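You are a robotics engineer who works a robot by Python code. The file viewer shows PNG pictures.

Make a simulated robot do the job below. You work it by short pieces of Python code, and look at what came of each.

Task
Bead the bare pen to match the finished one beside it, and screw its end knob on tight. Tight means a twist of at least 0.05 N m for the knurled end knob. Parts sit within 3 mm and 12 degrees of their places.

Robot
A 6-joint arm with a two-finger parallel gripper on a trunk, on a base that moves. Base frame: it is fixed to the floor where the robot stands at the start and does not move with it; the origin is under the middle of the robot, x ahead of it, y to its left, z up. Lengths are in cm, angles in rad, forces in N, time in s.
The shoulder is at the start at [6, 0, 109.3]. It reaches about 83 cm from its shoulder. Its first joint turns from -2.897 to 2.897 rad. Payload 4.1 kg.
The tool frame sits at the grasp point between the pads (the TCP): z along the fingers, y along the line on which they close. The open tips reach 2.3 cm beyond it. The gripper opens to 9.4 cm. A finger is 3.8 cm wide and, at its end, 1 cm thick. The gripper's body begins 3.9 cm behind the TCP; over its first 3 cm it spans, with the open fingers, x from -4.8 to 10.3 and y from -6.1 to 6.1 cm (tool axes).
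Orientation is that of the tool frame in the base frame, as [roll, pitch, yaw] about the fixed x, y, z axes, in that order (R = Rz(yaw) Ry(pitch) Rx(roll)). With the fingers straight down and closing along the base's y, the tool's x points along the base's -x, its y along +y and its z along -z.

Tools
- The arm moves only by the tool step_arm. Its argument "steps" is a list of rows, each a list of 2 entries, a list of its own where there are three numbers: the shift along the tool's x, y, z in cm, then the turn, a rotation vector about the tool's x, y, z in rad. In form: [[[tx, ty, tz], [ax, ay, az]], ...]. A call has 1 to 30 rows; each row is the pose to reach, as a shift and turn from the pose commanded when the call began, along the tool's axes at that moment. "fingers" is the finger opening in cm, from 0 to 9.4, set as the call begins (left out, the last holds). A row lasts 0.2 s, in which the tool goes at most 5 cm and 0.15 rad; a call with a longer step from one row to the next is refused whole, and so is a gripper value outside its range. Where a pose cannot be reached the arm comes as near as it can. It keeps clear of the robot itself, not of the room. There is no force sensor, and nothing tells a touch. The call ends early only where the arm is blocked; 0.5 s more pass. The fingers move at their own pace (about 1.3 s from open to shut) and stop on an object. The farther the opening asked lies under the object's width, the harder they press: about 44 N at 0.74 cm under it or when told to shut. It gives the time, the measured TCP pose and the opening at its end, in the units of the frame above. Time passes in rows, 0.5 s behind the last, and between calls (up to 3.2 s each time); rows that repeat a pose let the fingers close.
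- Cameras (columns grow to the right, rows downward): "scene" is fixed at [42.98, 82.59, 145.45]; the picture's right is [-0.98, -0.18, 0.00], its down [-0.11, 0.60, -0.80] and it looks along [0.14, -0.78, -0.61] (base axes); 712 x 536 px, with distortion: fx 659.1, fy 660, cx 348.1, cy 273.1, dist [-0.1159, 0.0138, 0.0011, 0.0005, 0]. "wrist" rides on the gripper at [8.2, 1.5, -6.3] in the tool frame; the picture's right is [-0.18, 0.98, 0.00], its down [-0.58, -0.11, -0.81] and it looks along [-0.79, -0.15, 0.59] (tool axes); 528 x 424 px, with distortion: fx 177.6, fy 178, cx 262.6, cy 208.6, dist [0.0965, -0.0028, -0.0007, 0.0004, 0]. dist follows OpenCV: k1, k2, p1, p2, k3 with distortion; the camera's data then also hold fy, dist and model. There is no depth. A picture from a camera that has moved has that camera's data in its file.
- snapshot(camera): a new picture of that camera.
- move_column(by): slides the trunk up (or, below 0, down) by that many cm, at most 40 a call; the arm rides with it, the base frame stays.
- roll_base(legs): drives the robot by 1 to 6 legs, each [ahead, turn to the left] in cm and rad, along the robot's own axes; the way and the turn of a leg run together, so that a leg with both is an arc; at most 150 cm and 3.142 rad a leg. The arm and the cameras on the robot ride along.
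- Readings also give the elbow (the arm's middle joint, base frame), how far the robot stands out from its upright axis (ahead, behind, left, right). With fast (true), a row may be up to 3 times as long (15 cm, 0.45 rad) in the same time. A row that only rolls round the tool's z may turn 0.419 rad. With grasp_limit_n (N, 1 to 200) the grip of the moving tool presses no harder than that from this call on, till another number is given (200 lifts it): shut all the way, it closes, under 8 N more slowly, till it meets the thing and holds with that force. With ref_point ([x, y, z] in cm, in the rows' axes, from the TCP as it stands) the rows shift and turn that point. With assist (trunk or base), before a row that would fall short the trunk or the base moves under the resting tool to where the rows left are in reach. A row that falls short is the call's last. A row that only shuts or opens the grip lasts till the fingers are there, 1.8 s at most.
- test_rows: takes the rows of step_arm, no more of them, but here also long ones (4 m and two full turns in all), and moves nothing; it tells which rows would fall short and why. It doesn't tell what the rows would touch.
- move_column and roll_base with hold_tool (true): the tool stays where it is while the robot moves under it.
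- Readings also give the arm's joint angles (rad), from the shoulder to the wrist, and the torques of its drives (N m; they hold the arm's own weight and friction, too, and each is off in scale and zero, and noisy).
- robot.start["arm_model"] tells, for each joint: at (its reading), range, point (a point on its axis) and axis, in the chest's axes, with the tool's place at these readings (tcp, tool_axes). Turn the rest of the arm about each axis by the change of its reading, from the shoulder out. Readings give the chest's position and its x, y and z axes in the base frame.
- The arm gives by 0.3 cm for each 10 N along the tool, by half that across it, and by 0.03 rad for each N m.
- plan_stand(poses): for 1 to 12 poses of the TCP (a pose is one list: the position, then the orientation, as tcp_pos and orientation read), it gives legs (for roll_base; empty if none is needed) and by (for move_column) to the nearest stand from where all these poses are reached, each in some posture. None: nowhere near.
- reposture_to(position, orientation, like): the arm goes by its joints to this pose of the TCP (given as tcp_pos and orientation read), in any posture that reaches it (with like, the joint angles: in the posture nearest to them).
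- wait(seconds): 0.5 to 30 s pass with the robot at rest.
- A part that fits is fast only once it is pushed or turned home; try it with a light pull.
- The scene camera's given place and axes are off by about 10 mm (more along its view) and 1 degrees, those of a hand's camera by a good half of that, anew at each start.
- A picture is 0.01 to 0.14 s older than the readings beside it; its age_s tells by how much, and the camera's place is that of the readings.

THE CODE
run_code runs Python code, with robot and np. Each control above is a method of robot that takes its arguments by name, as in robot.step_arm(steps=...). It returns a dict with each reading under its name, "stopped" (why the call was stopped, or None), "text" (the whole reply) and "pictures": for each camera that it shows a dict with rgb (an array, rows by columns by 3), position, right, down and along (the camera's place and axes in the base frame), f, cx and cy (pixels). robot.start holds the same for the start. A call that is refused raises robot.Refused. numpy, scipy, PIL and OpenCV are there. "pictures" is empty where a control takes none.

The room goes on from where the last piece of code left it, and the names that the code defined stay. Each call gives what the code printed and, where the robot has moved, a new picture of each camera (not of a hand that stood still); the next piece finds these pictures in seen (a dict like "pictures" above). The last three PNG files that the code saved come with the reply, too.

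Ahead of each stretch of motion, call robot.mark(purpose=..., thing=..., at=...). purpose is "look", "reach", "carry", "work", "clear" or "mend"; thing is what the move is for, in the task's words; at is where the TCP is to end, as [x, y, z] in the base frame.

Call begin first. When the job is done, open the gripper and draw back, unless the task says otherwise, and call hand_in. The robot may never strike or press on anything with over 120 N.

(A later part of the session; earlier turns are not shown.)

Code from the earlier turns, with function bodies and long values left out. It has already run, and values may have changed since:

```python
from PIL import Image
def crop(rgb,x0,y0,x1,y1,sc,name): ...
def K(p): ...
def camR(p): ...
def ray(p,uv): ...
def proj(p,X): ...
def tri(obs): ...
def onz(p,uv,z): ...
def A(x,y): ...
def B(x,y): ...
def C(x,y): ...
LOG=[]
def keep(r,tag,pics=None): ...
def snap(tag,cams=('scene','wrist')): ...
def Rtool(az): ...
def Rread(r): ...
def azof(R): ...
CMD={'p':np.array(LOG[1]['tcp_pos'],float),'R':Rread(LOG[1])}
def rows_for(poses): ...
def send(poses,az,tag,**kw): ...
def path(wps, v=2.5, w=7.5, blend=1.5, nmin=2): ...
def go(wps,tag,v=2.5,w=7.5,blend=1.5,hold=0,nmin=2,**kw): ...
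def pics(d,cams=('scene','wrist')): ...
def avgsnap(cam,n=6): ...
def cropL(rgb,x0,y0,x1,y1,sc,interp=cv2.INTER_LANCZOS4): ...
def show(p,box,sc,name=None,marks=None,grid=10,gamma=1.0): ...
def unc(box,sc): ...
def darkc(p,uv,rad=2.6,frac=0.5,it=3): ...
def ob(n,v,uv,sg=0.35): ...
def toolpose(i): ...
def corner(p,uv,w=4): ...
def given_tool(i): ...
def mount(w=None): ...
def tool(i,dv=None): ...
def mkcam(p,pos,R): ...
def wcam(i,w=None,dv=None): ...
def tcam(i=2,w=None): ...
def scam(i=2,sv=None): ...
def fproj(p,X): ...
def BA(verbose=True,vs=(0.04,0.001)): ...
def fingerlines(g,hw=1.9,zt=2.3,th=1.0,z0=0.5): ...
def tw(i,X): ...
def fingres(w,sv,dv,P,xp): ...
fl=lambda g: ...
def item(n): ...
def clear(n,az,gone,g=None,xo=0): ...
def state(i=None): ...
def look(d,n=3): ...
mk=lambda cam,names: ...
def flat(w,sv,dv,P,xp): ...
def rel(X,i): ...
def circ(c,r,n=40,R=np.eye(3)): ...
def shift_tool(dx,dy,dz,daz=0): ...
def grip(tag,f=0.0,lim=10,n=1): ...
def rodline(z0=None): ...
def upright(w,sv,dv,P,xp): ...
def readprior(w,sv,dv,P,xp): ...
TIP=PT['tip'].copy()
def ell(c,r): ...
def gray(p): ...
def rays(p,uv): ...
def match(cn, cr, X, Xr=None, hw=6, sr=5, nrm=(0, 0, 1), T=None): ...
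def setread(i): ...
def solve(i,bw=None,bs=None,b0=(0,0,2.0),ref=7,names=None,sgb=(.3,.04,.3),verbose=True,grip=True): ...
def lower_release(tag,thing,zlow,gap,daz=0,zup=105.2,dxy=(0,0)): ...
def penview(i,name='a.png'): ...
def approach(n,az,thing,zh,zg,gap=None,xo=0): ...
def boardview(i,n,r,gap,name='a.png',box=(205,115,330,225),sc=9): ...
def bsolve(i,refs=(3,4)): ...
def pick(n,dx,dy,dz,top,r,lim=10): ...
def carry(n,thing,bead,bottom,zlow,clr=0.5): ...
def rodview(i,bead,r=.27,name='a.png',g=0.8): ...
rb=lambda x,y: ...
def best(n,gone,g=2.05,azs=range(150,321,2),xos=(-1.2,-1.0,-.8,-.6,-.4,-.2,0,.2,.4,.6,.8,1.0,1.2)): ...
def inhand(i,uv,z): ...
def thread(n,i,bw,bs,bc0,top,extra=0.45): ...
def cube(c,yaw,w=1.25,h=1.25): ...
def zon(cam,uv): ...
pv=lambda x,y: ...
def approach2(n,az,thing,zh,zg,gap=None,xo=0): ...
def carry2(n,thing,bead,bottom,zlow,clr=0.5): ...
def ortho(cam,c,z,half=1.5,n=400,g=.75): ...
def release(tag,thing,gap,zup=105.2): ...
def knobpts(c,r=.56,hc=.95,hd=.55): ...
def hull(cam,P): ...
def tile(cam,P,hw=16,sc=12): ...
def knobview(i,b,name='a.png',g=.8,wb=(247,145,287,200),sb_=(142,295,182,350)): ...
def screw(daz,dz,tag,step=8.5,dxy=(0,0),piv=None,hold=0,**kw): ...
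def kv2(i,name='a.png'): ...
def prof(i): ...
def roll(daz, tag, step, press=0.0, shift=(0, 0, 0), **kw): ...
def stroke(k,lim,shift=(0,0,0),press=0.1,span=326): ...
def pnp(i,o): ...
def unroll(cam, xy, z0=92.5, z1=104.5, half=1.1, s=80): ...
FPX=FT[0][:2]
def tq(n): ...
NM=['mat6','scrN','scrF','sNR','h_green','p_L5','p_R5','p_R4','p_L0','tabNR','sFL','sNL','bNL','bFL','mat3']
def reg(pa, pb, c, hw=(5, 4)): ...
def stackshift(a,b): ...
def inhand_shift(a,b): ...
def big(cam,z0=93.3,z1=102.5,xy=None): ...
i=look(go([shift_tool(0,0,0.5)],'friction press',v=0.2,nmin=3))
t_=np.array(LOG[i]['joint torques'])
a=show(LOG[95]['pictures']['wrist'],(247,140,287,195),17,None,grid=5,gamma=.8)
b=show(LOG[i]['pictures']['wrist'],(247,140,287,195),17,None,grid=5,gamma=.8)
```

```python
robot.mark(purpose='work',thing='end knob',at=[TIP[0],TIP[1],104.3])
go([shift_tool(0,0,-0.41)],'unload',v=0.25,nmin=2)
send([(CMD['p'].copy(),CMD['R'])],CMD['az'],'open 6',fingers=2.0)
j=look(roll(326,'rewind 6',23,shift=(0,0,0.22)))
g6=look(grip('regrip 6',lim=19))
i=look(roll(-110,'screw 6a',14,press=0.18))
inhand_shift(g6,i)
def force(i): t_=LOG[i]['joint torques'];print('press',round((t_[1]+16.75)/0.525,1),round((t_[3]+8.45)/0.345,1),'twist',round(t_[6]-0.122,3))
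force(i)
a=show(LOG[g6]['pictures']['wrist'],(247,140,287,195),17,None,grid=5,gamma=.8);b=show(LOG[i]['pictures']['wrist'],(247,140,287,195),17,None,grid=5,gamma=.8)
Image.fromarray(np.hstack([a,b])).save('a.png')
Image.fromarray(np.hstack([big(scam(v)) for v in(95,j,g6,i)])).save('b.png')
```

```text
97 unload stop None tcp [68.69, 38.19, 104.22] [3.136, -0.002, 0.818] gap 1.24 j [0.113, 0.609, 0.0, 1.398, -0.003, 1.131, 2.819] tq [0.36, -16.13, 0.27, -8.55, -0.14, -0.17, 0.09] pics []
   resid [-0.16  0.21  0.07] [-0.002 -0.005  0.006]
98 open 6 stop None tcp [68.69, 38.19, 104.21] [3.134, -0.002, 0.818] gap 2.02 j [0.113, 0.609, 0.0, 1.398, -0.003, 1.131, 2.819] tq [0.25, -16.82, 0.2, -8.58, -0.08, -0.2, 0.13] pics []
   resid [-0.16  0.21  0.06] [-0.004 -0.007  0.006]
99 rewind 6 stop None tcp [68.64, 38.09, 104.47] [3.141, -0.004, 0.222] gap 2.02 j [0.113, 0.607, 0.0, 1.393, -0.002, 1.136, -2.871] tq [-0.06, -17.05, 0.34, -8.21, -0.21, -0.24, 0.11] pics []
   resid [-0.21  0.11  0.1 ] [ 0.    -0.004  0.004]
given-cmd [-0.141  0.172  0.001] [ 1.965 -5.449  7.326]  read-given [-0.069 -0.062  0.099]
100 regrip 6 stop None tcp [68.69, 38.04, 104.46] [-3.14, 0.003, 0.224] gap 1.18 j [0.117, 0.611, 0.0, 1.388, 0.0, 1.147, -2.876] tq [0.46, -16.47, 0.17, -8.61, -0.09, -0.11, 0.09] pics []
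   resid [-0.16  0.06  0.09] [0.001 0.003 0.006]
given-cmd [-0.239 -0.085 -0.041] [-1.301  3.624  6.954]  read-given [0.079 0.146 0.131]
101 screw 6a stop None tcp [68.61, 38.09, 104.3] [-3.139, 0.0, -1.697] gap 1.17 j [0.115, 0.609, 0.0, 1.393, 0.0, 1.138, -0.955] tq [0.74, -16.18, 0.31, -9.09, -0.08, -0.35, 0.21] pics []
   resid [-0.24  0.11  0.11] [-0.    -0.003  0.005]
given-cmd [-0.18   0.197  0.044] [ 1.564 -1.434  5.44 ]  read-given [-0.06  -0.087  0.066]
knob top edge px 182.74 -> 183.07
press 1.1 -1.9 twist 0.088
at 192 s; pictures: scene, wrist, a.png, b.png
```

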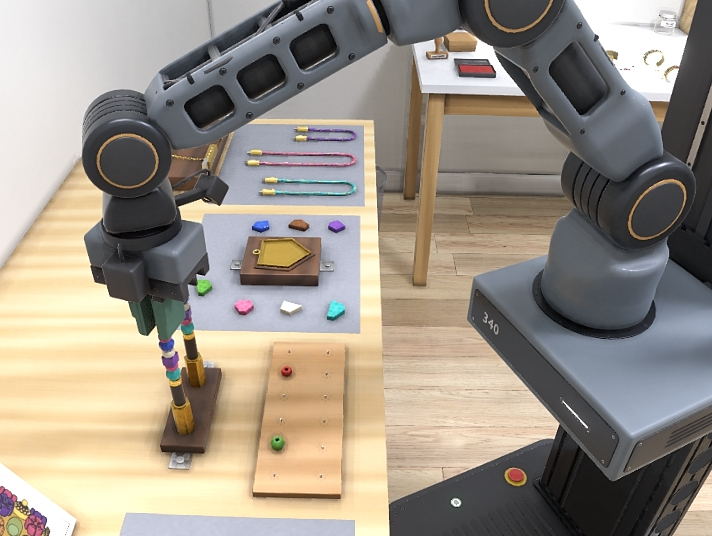

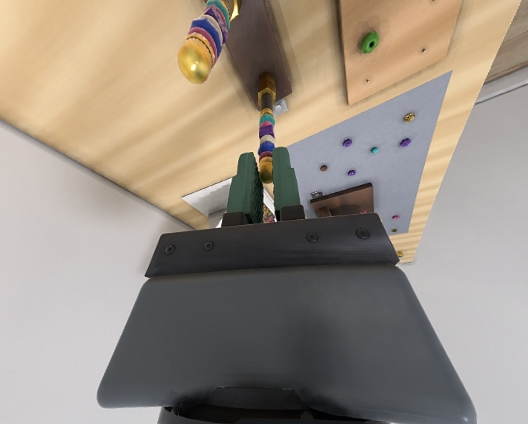

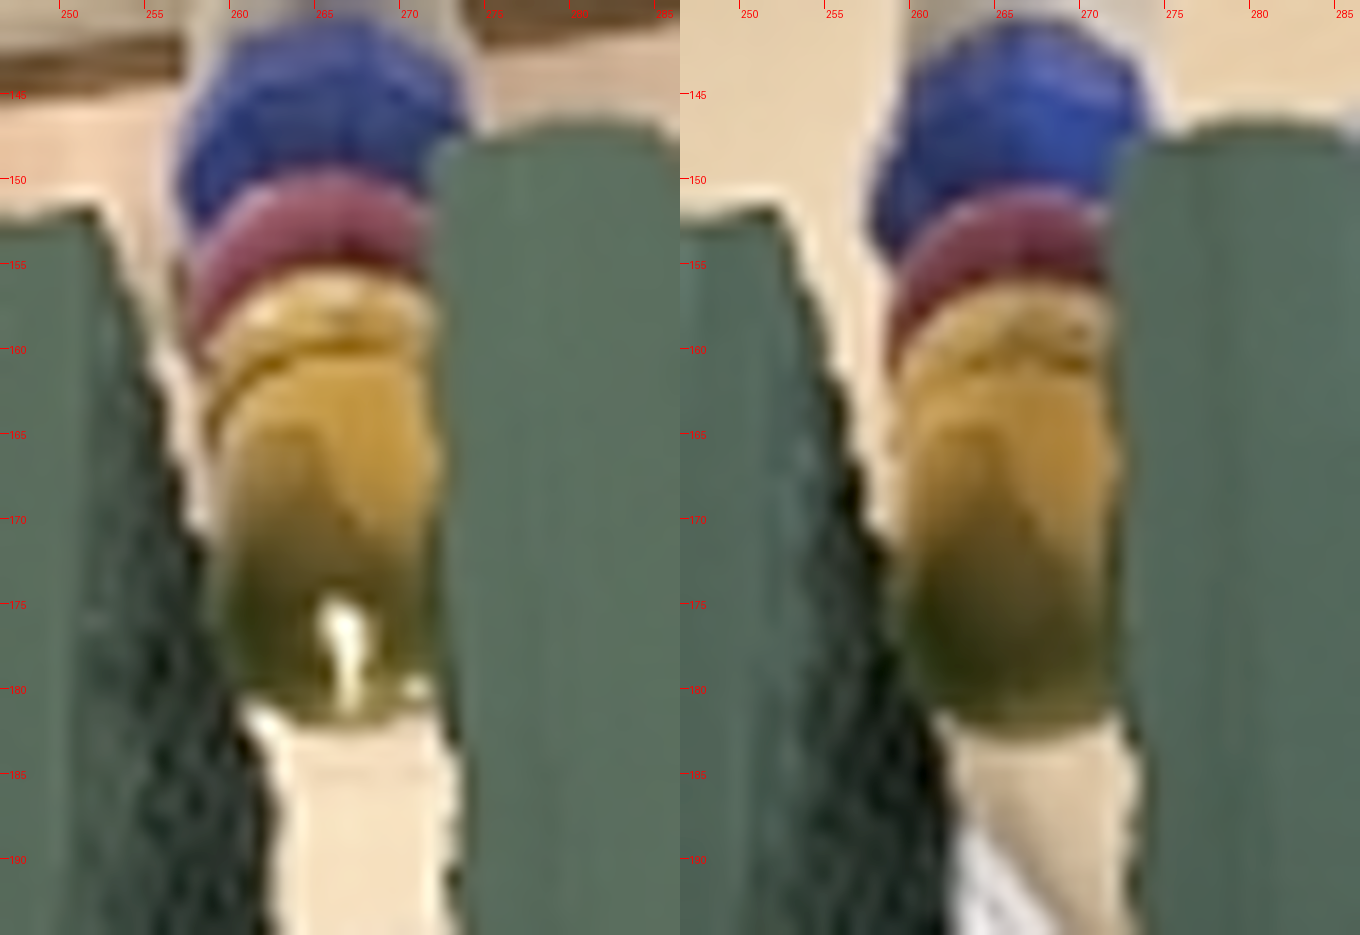

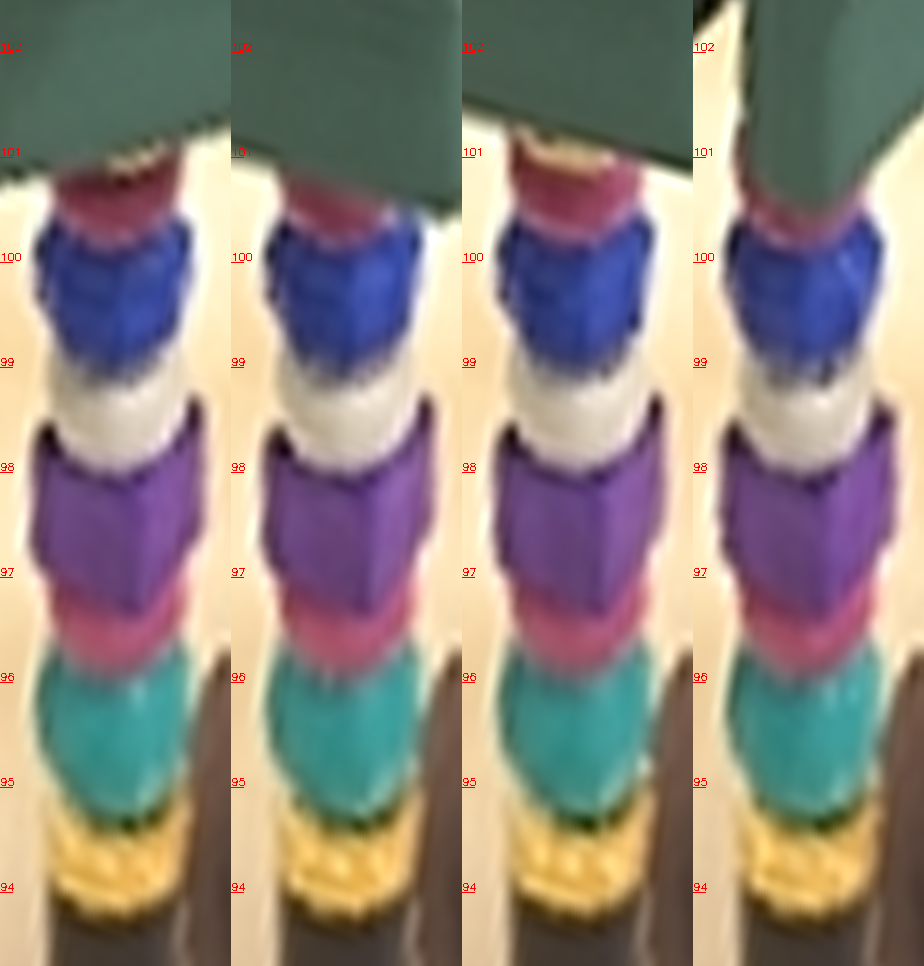

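```python
for i in range(76,len(LOG)):
    L=LOG[i]
    print(i, L['tag'], round(L['t'],1), np.round(L['tcp_pos'],2), 'gap',L['finger_gap'], 'j7',round(L['joint angles'][-1],3),'tq7',round(L['joint torques'][-1],3), bool(L['pictures']))
penview(101,'a.png')
Image.fromarray(LOG[101]['pictures']['scene']['rgb'].astype(np.uint8)).save('b.png')
Image.fromarray(LOG[101]['pictures']['wrist']['rgb'].astype(np.uint8)).resize((1056,848),Image.LANCZOS).save('c.png')
```

```text
76 regrip 2 135.9 [ 68.71  38.1  104.4 ] gap 1.16 j7 -2.873 tq7 0.12 False
77 screw 2 140.5 [ 68.64  38.17 104.38] gap 1.16 j7 2.824 tq7 0.13 True
78 pull test 143.9 [ 68.69  38.17 104.65] gap 1.16 j7 2.819 tq7 0.14 True
79 set back 144.7 [ 68.76  38.13 104.46] gap 1.16 j7 2.819 tq7 0.19 False
80 open 3 146.0 [ 68.65  38.07 104.29] gap 2.05 j7 2.819 tq7 0.14 False
81 rewind 3 149.6 [ 68.73  38.12 104.56] gap 2.05 j7 -2.876 tq7 0.12 True
82 regrip 3 150.7 [ 68.74  38.14 104.55] gap 1.19 j7 -2.869 tq7 0.13 False
83 screw 3a 152.9 [ 68.79  38.05 104.5 ] gap 1.19 j7 -0.948 tq7 0.13 True
84 screw 3b 156.4 [ 68.74  38.08 104.38] gap 1.18 j7 2.822 tq7 0.15 True
85 open 4 156.9 [ 68.72  38.06 104.27] gap 2.06 j7 2.82 tq7 0.09 False
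86 rewind 4 160.5 [ 68.83  38.05 104.36] gap 2.06 j7 -2.875 tq7 0.11 True
87 regrip 4 161.6 [ 68.82  38.05 104.36] gap 1.18 j7 -2.876 tq7 0.13 False
88 screw 4a 163.8 [ 68.82  38.07 104.34] gap 1.17 j7 -0.948 tq7 0.16 True
89 screw 4b 166.0 [ 68.85  38.06 104.31] gap 1.17 j7 0.937 tq7 0.16 True
90 screw 4c 168.1 [ 68.7   38.05 104.47] gap 1.17 j7 2.829 tq7 0.15 True
91 open 5 171.9 [ 68.67  38.08 104.3 ] gap 1.95 j7 2.822 tq7 0.09 False
92 rewind 5 175.6 [ 68.75  38.08 104.47] gap 1.95 j7 -2.871 tq7 0.08 True
93 regrip 5 176.7 [ 68.75  38.1  104.47] gap 1.15 j7 -2.873 tq7 0.16 True
94 screw 5a 179.5 [ 68.73  38.07 104.44] gap 1.15 j7 -0.021 tq7 0.19 True
95 screw 5b 182.2 [ 68.77  38.13 104.32] gap 1.19 j7 2.82 tq7 0.17 True
96 friction press 183.5 [ 68.69  38.18 104.23] gap 1.23 j7 2.817 tq7 0.1 True
97 unload 184.3 [ 68.69  38.19 104.22] gap 1.24 j7 2.819 tq7 0.09 False
98 open 6 185.1 [ 68.69  38.19 104.21] gap 2.02 j7 2.819 tq7 0.13 False
99 rewind 6 188.7 [ 68.64  38.09 104.47] gap 2.02 j7 -2.871 tq7 0.11 True
100 regrip 6 189.9 [ 68.69  38.04 104.46] gap 1.18 j7 -2.876 tq7 0.09 True
101 screw 6a 192.1 [ 68.61  38.09 104.3 ] gap 1.17 j7 -0.955 tq7 0.21 True
at 192 s; pictures: a.png, b.png, c.png
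```

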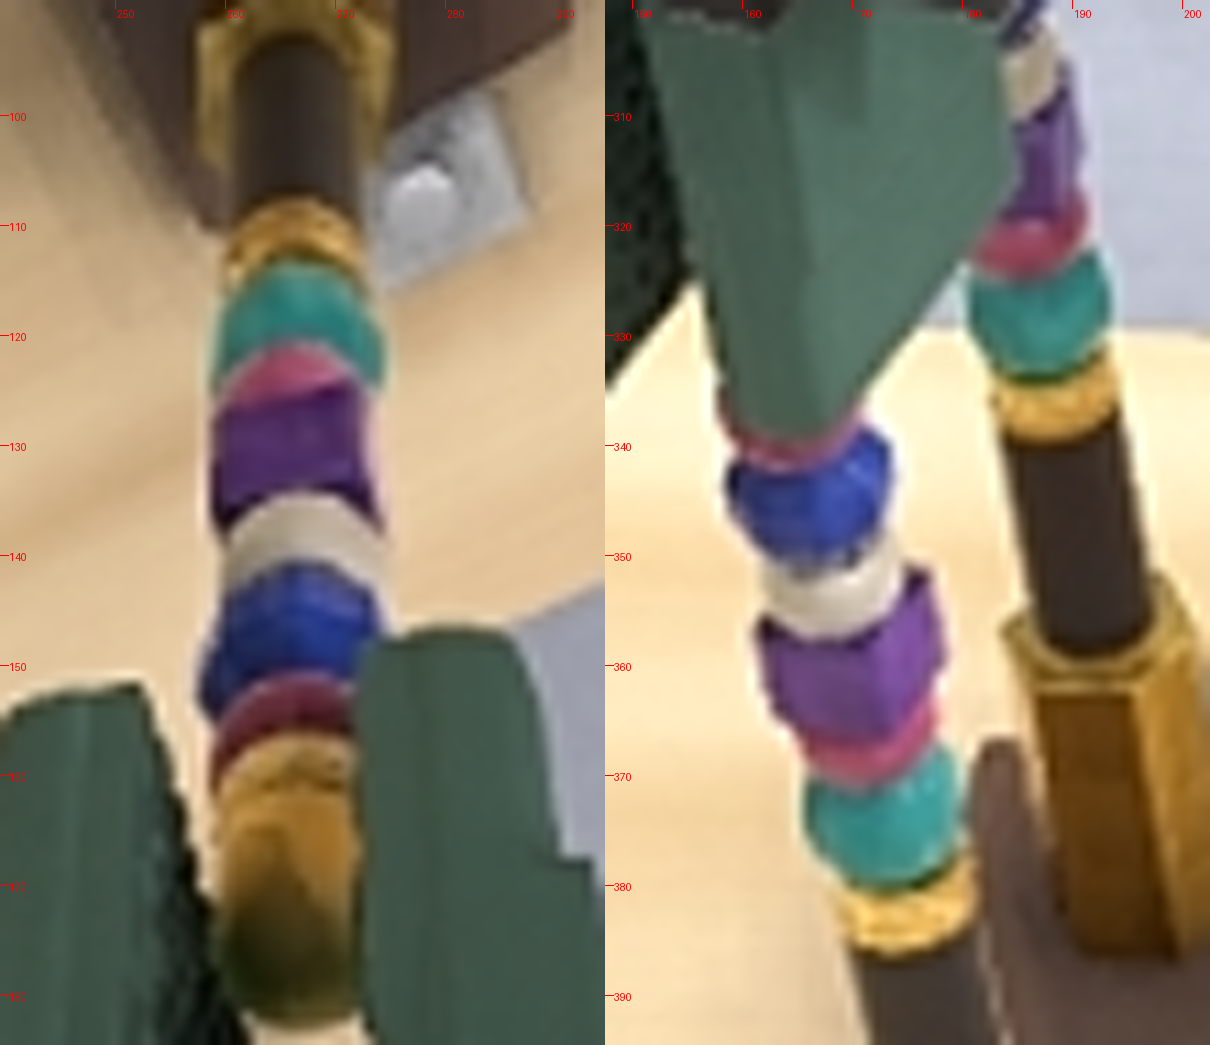

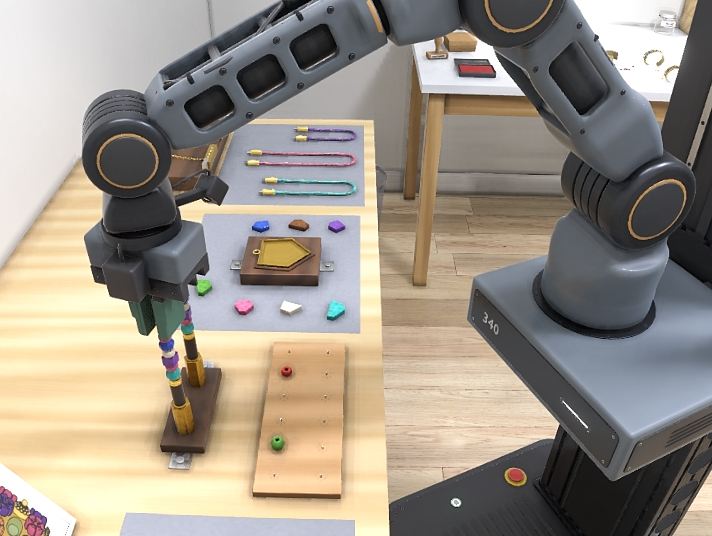

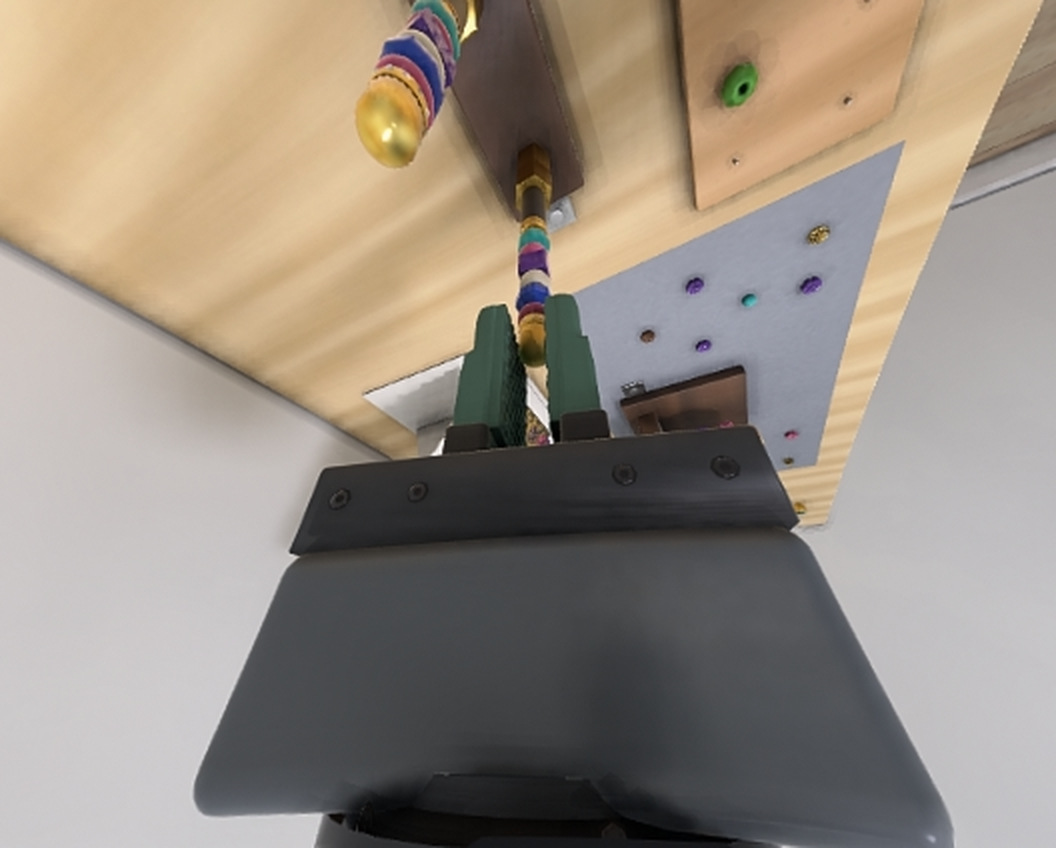

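```python
robot.mark(purpose='work',thing='end knob',at=[float(CMD['p'][0]),float(CMD['p'][1]),float(CMD['p'][2]-0.08)])
i=look(roll(-40,'screw 6b',14,press=0.08)); force(i); inhand_shift(101,i)
print(LOG[i]['joint torques'], LOG[i]['joint angles'], LOG[i]['finger_gap'])
a=show(LOG[101]['pictures']['scene'],(148,300,203,395),11,None);b=show(LOG[i]['pictures']['scene'],(148,300,203,395),11,None)
Image.fromarray(np.hstack([a,b])).save('a.png')
a=show(LOG[101]['pictures']['wrist'],(240,90,295,185),11,None);b=show(LOG[i]['pictures']['wrist'],(240,90,295,185),11,None)
Image.fromarray(np.hstack([a,b])).save('b.png')
```

```text
102 screw 6b stop None tcp [68.77, 38.11, 104.17] [-3.14, 0.002, -2.399] gap 1.17 j [0.115, 0.609, 0.0, 1.396, -0.002, 1.133, -0.25] tq [0.35, -15.73, 0.2, -7.27, -0.09, -0.19, 0.19] pics []
   resid [-0.08  0.13  0.06] [ 0.    -0.003  0.001]
given-cmd [-0.17   0.212 -0.003] [-0.658 -3.092  2.717]  read-given [ 0.09  -0.082  0.063]
press 1.9 3.4 twist 0.068
knob top edge px 183.07 -> 183.5
[0.35, -15.73, 0.2, -7.27, -0.09, -0.19, 0.19] [0.115, 0.609, 0.0, 1.396, -0.002, 1.133, -0.25] 1.17
at 193 s; pictures: scene, wrist, a.png, b.png
```

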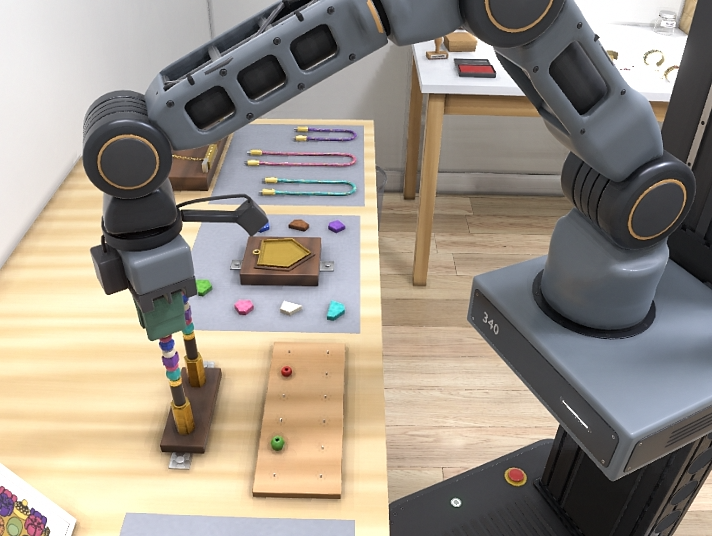

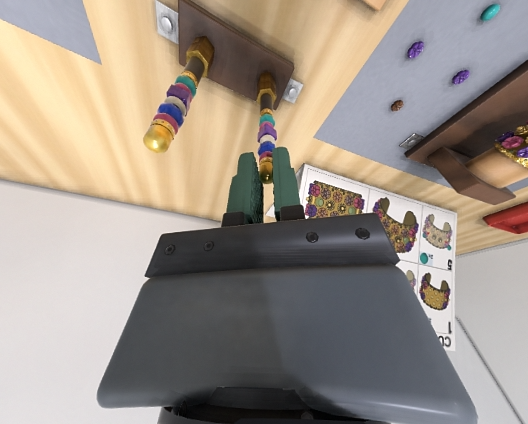

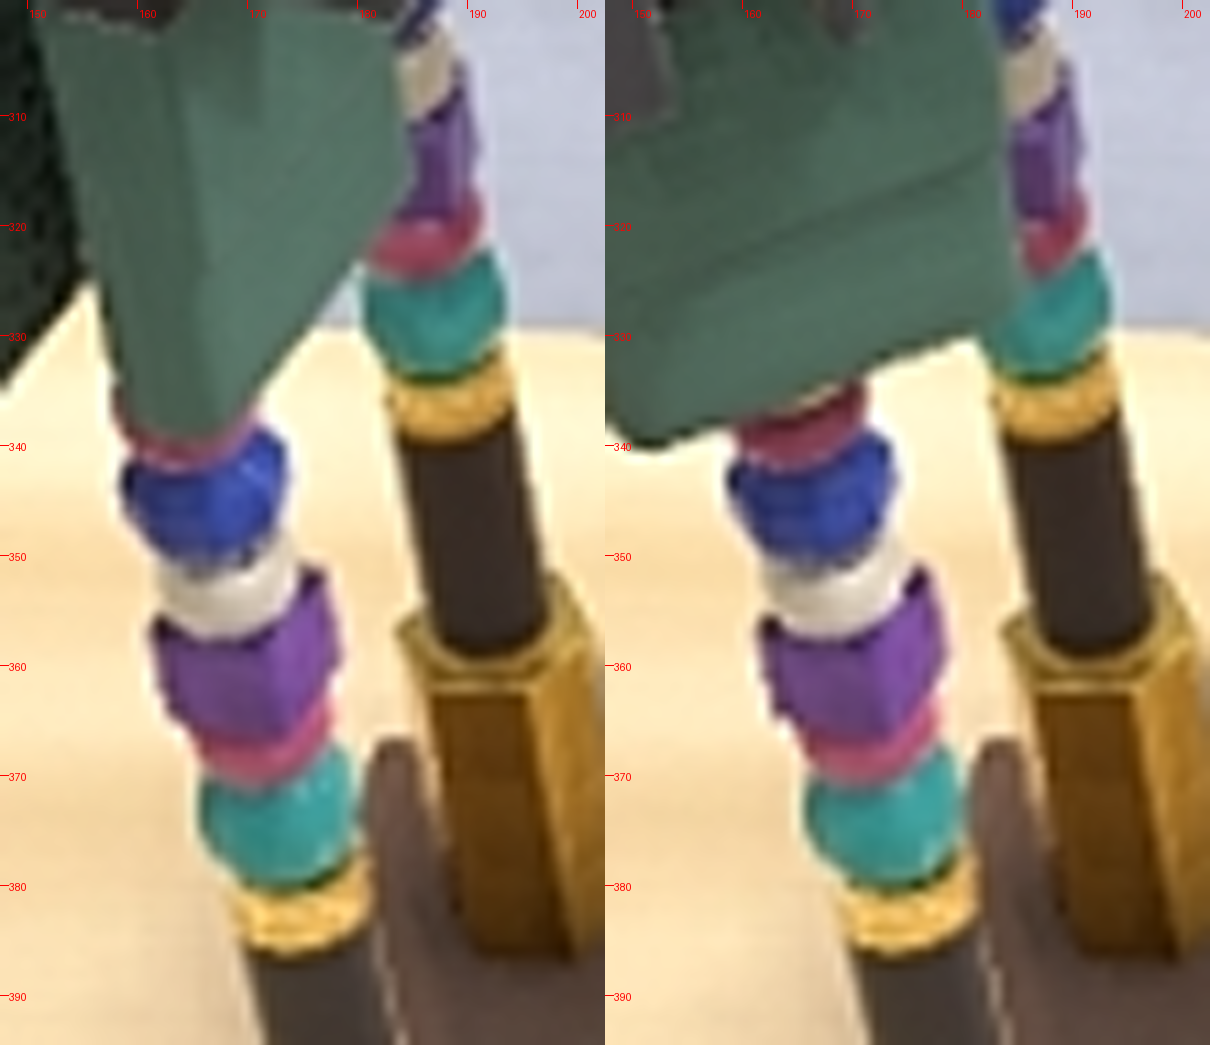

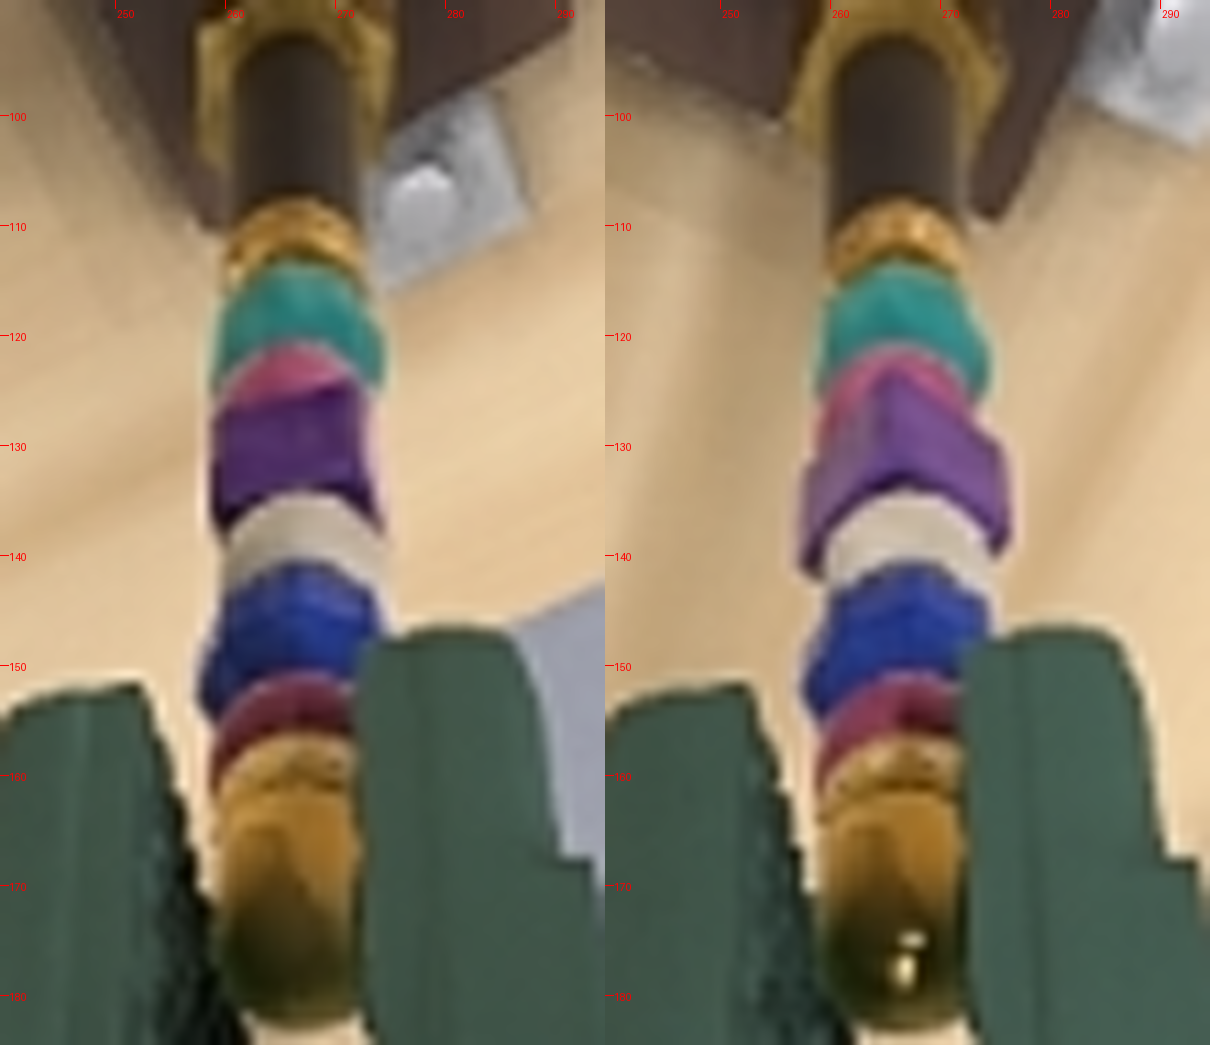

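```python
robot.mark(purpose='clear',thing='end knob',at=[58.0,33.0,115.0])
send([(CMD['p'].copy(),CMD['R'])],CMD['az'],'open last',fingers=3.0)
p=CMD['p'].copy()
i=look(go([(p[0],p[1],109.0,CMD['az']),(58.0,33.0,115.0,CMD['az'])],'draw back',v=2.5,fingers=7.0))
S=LOG[i]['pictures']['scene'];W=LOG[i]['pictures']['wrist']
a=show(LOG[2]['pictures']['scene'],(140,265,225,440),6,None);b=show(S,(140,265,225,440),6,None)
Image.fromarray(np.hstack([a,b])).save('a.png')
A=np.asarray(big(scam(i),z0=90,z1=104.5));B=np.asarray(big(scam(i),z0=90,z1=104.5,xy=FPX))
Image.fromarray(np.hstack([A,B]).astype(np.uint8)).save('b.png')
```

```text
103 open last stop None tcp [68.74, 38.13, 104.12] [-3.14, 0.001, -2.402] gap 2.94 j [0.115, 0.613, 0.0, 1.395, -0.002, 1.133, -0.248] tq [0.13, -17.25, 0.24, -8.24, -0.11, -0.22, 0.08] pics []
   resid [-0.11  0.15  0.01] [-0.001 -0.002 -0.002]
104 draw back stop None tcp [57.99, 33.02, 115.04] [-3.139, -0.001, -2.393] gap 6.95 j [0.099, 0.138, 0.0, 1.747, -0.002, 1.255, -0.239] tq [0.25, -10.41, 0.33, -8.91, -0.12, -0.03, 0.13] pics []
   resid [-0.01  0.02  0.04] [-0.003 -0.001  0.007]
given-cmd [-0.086  0.182  0.03 ] [-1.376 -4.084  7.687]  read-given [ 0.076 -0.162  0.01 ]
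at 196 s; pictures: scene, wrist, a.png, b.png
```

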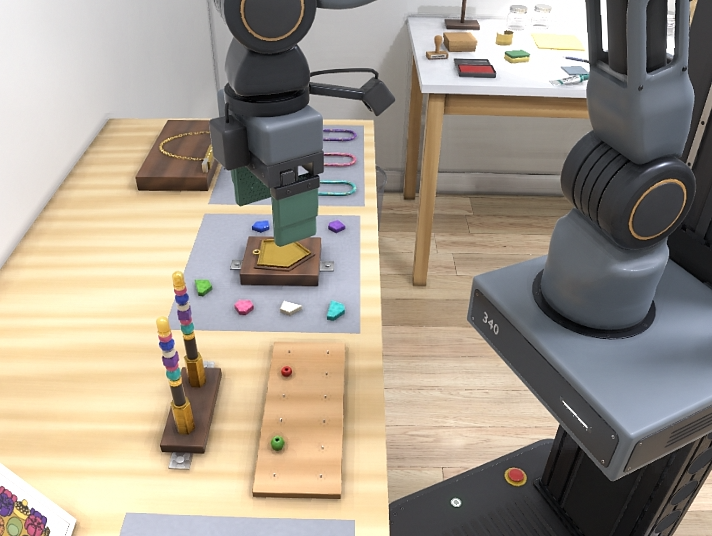

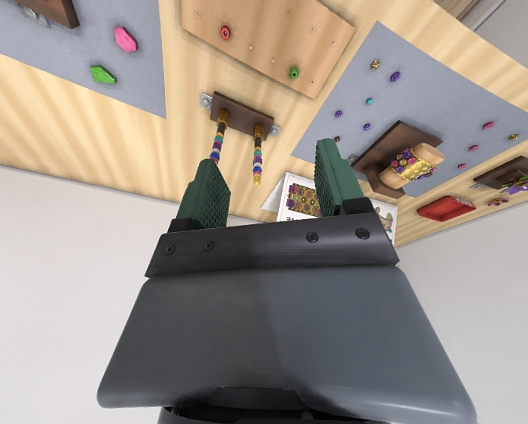

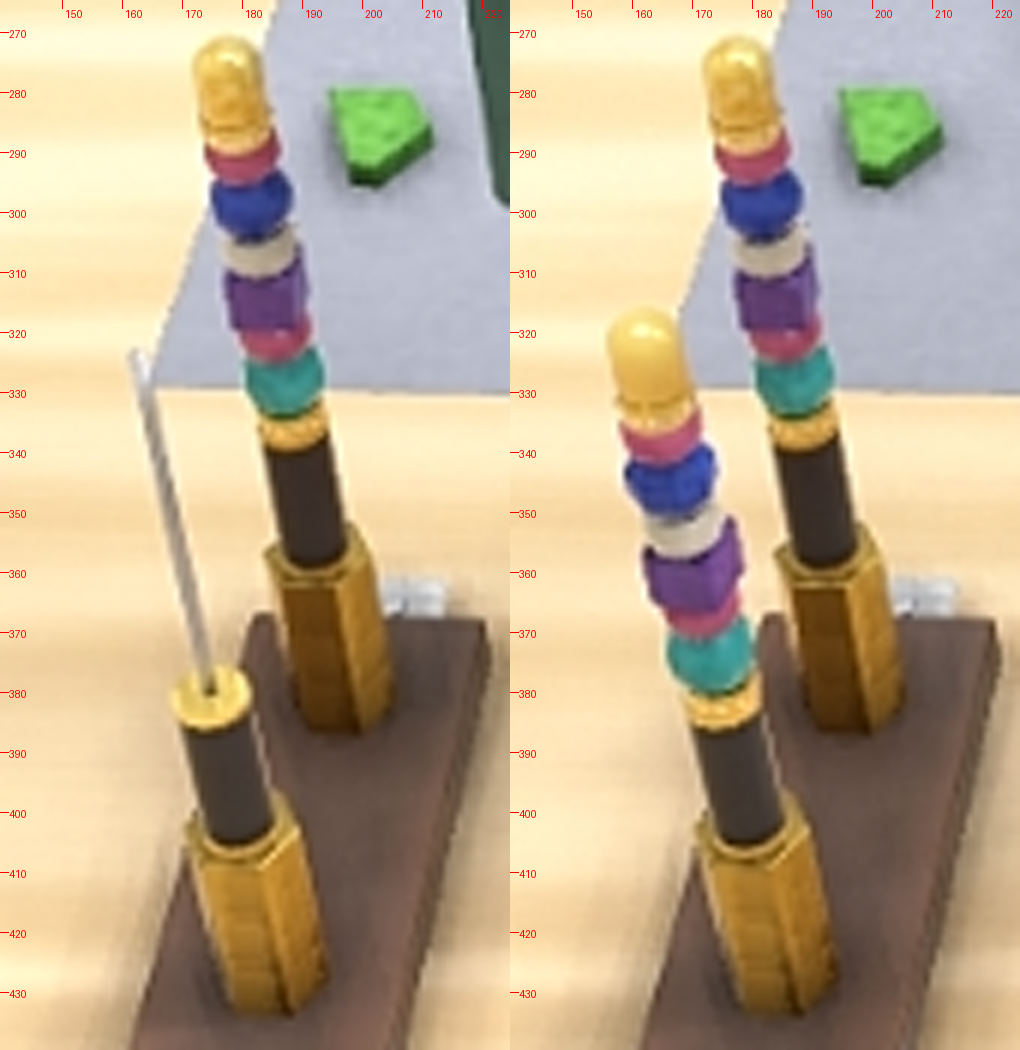

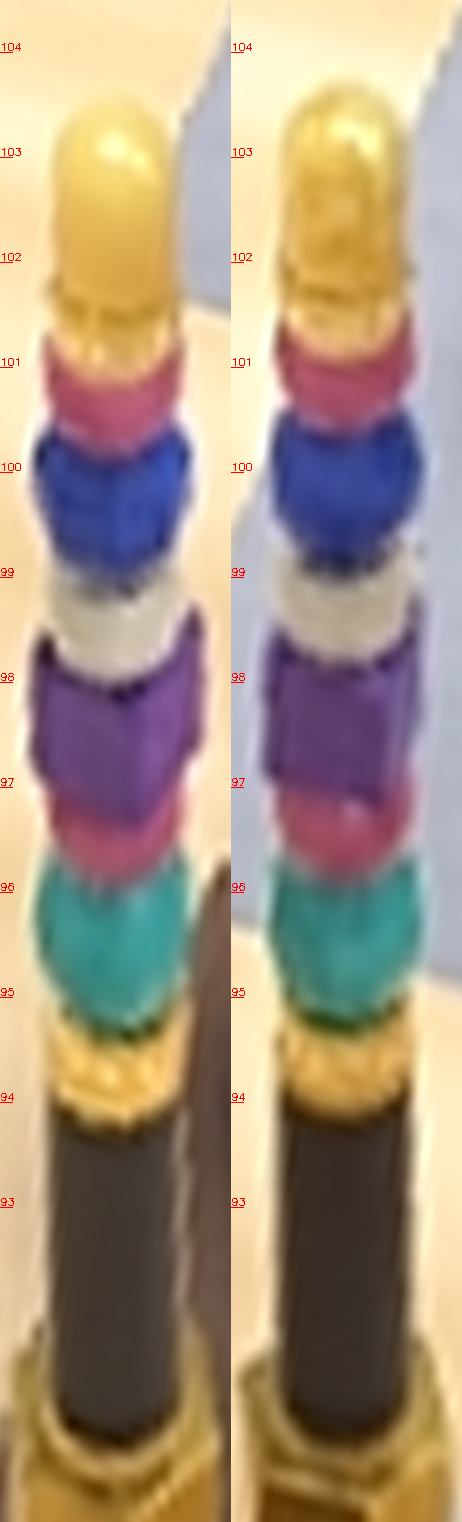

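```python
A=robot.start['pictures']['scene']['rgb'].astype(np.uint8);B=LOG[104]['pictures']['scene']['rgb'].astype(np.uint8)
Image.fromarray(np.hstack([A[100:536,0:420],B[100:536,0:420]])).resize((1680,872),Image.LANCZOS).save('a.png')
W=LOG[104]['pictures']['wrist']
Image.fromarray(np.asarray(show(W,(195,85,290,195),9,None)).astype(np.uint8)).save('b.png')
```

```text
at 196 s; pictures: a.png, b.png
```

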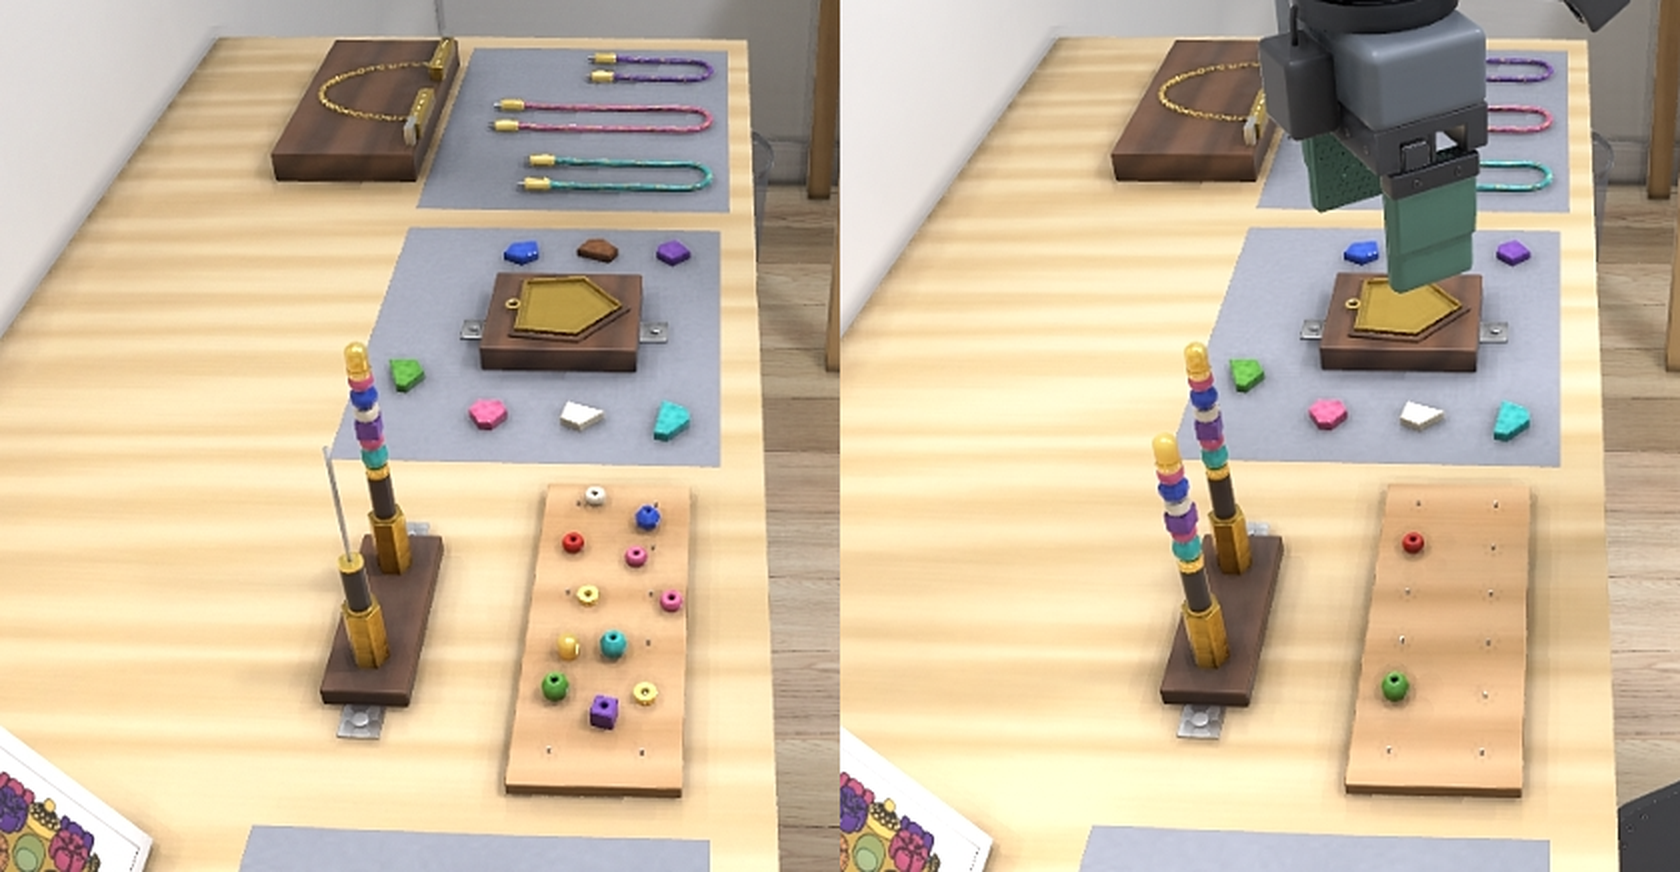

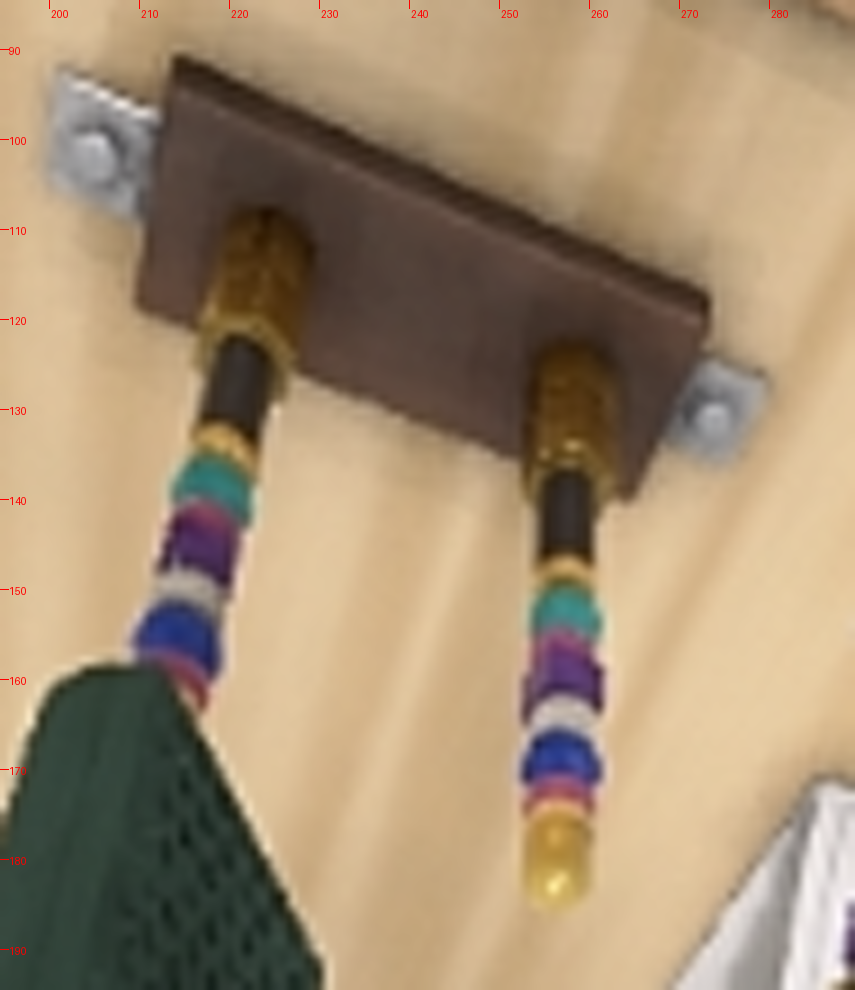

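Request:
hand_in()

```text
Handed in.
```

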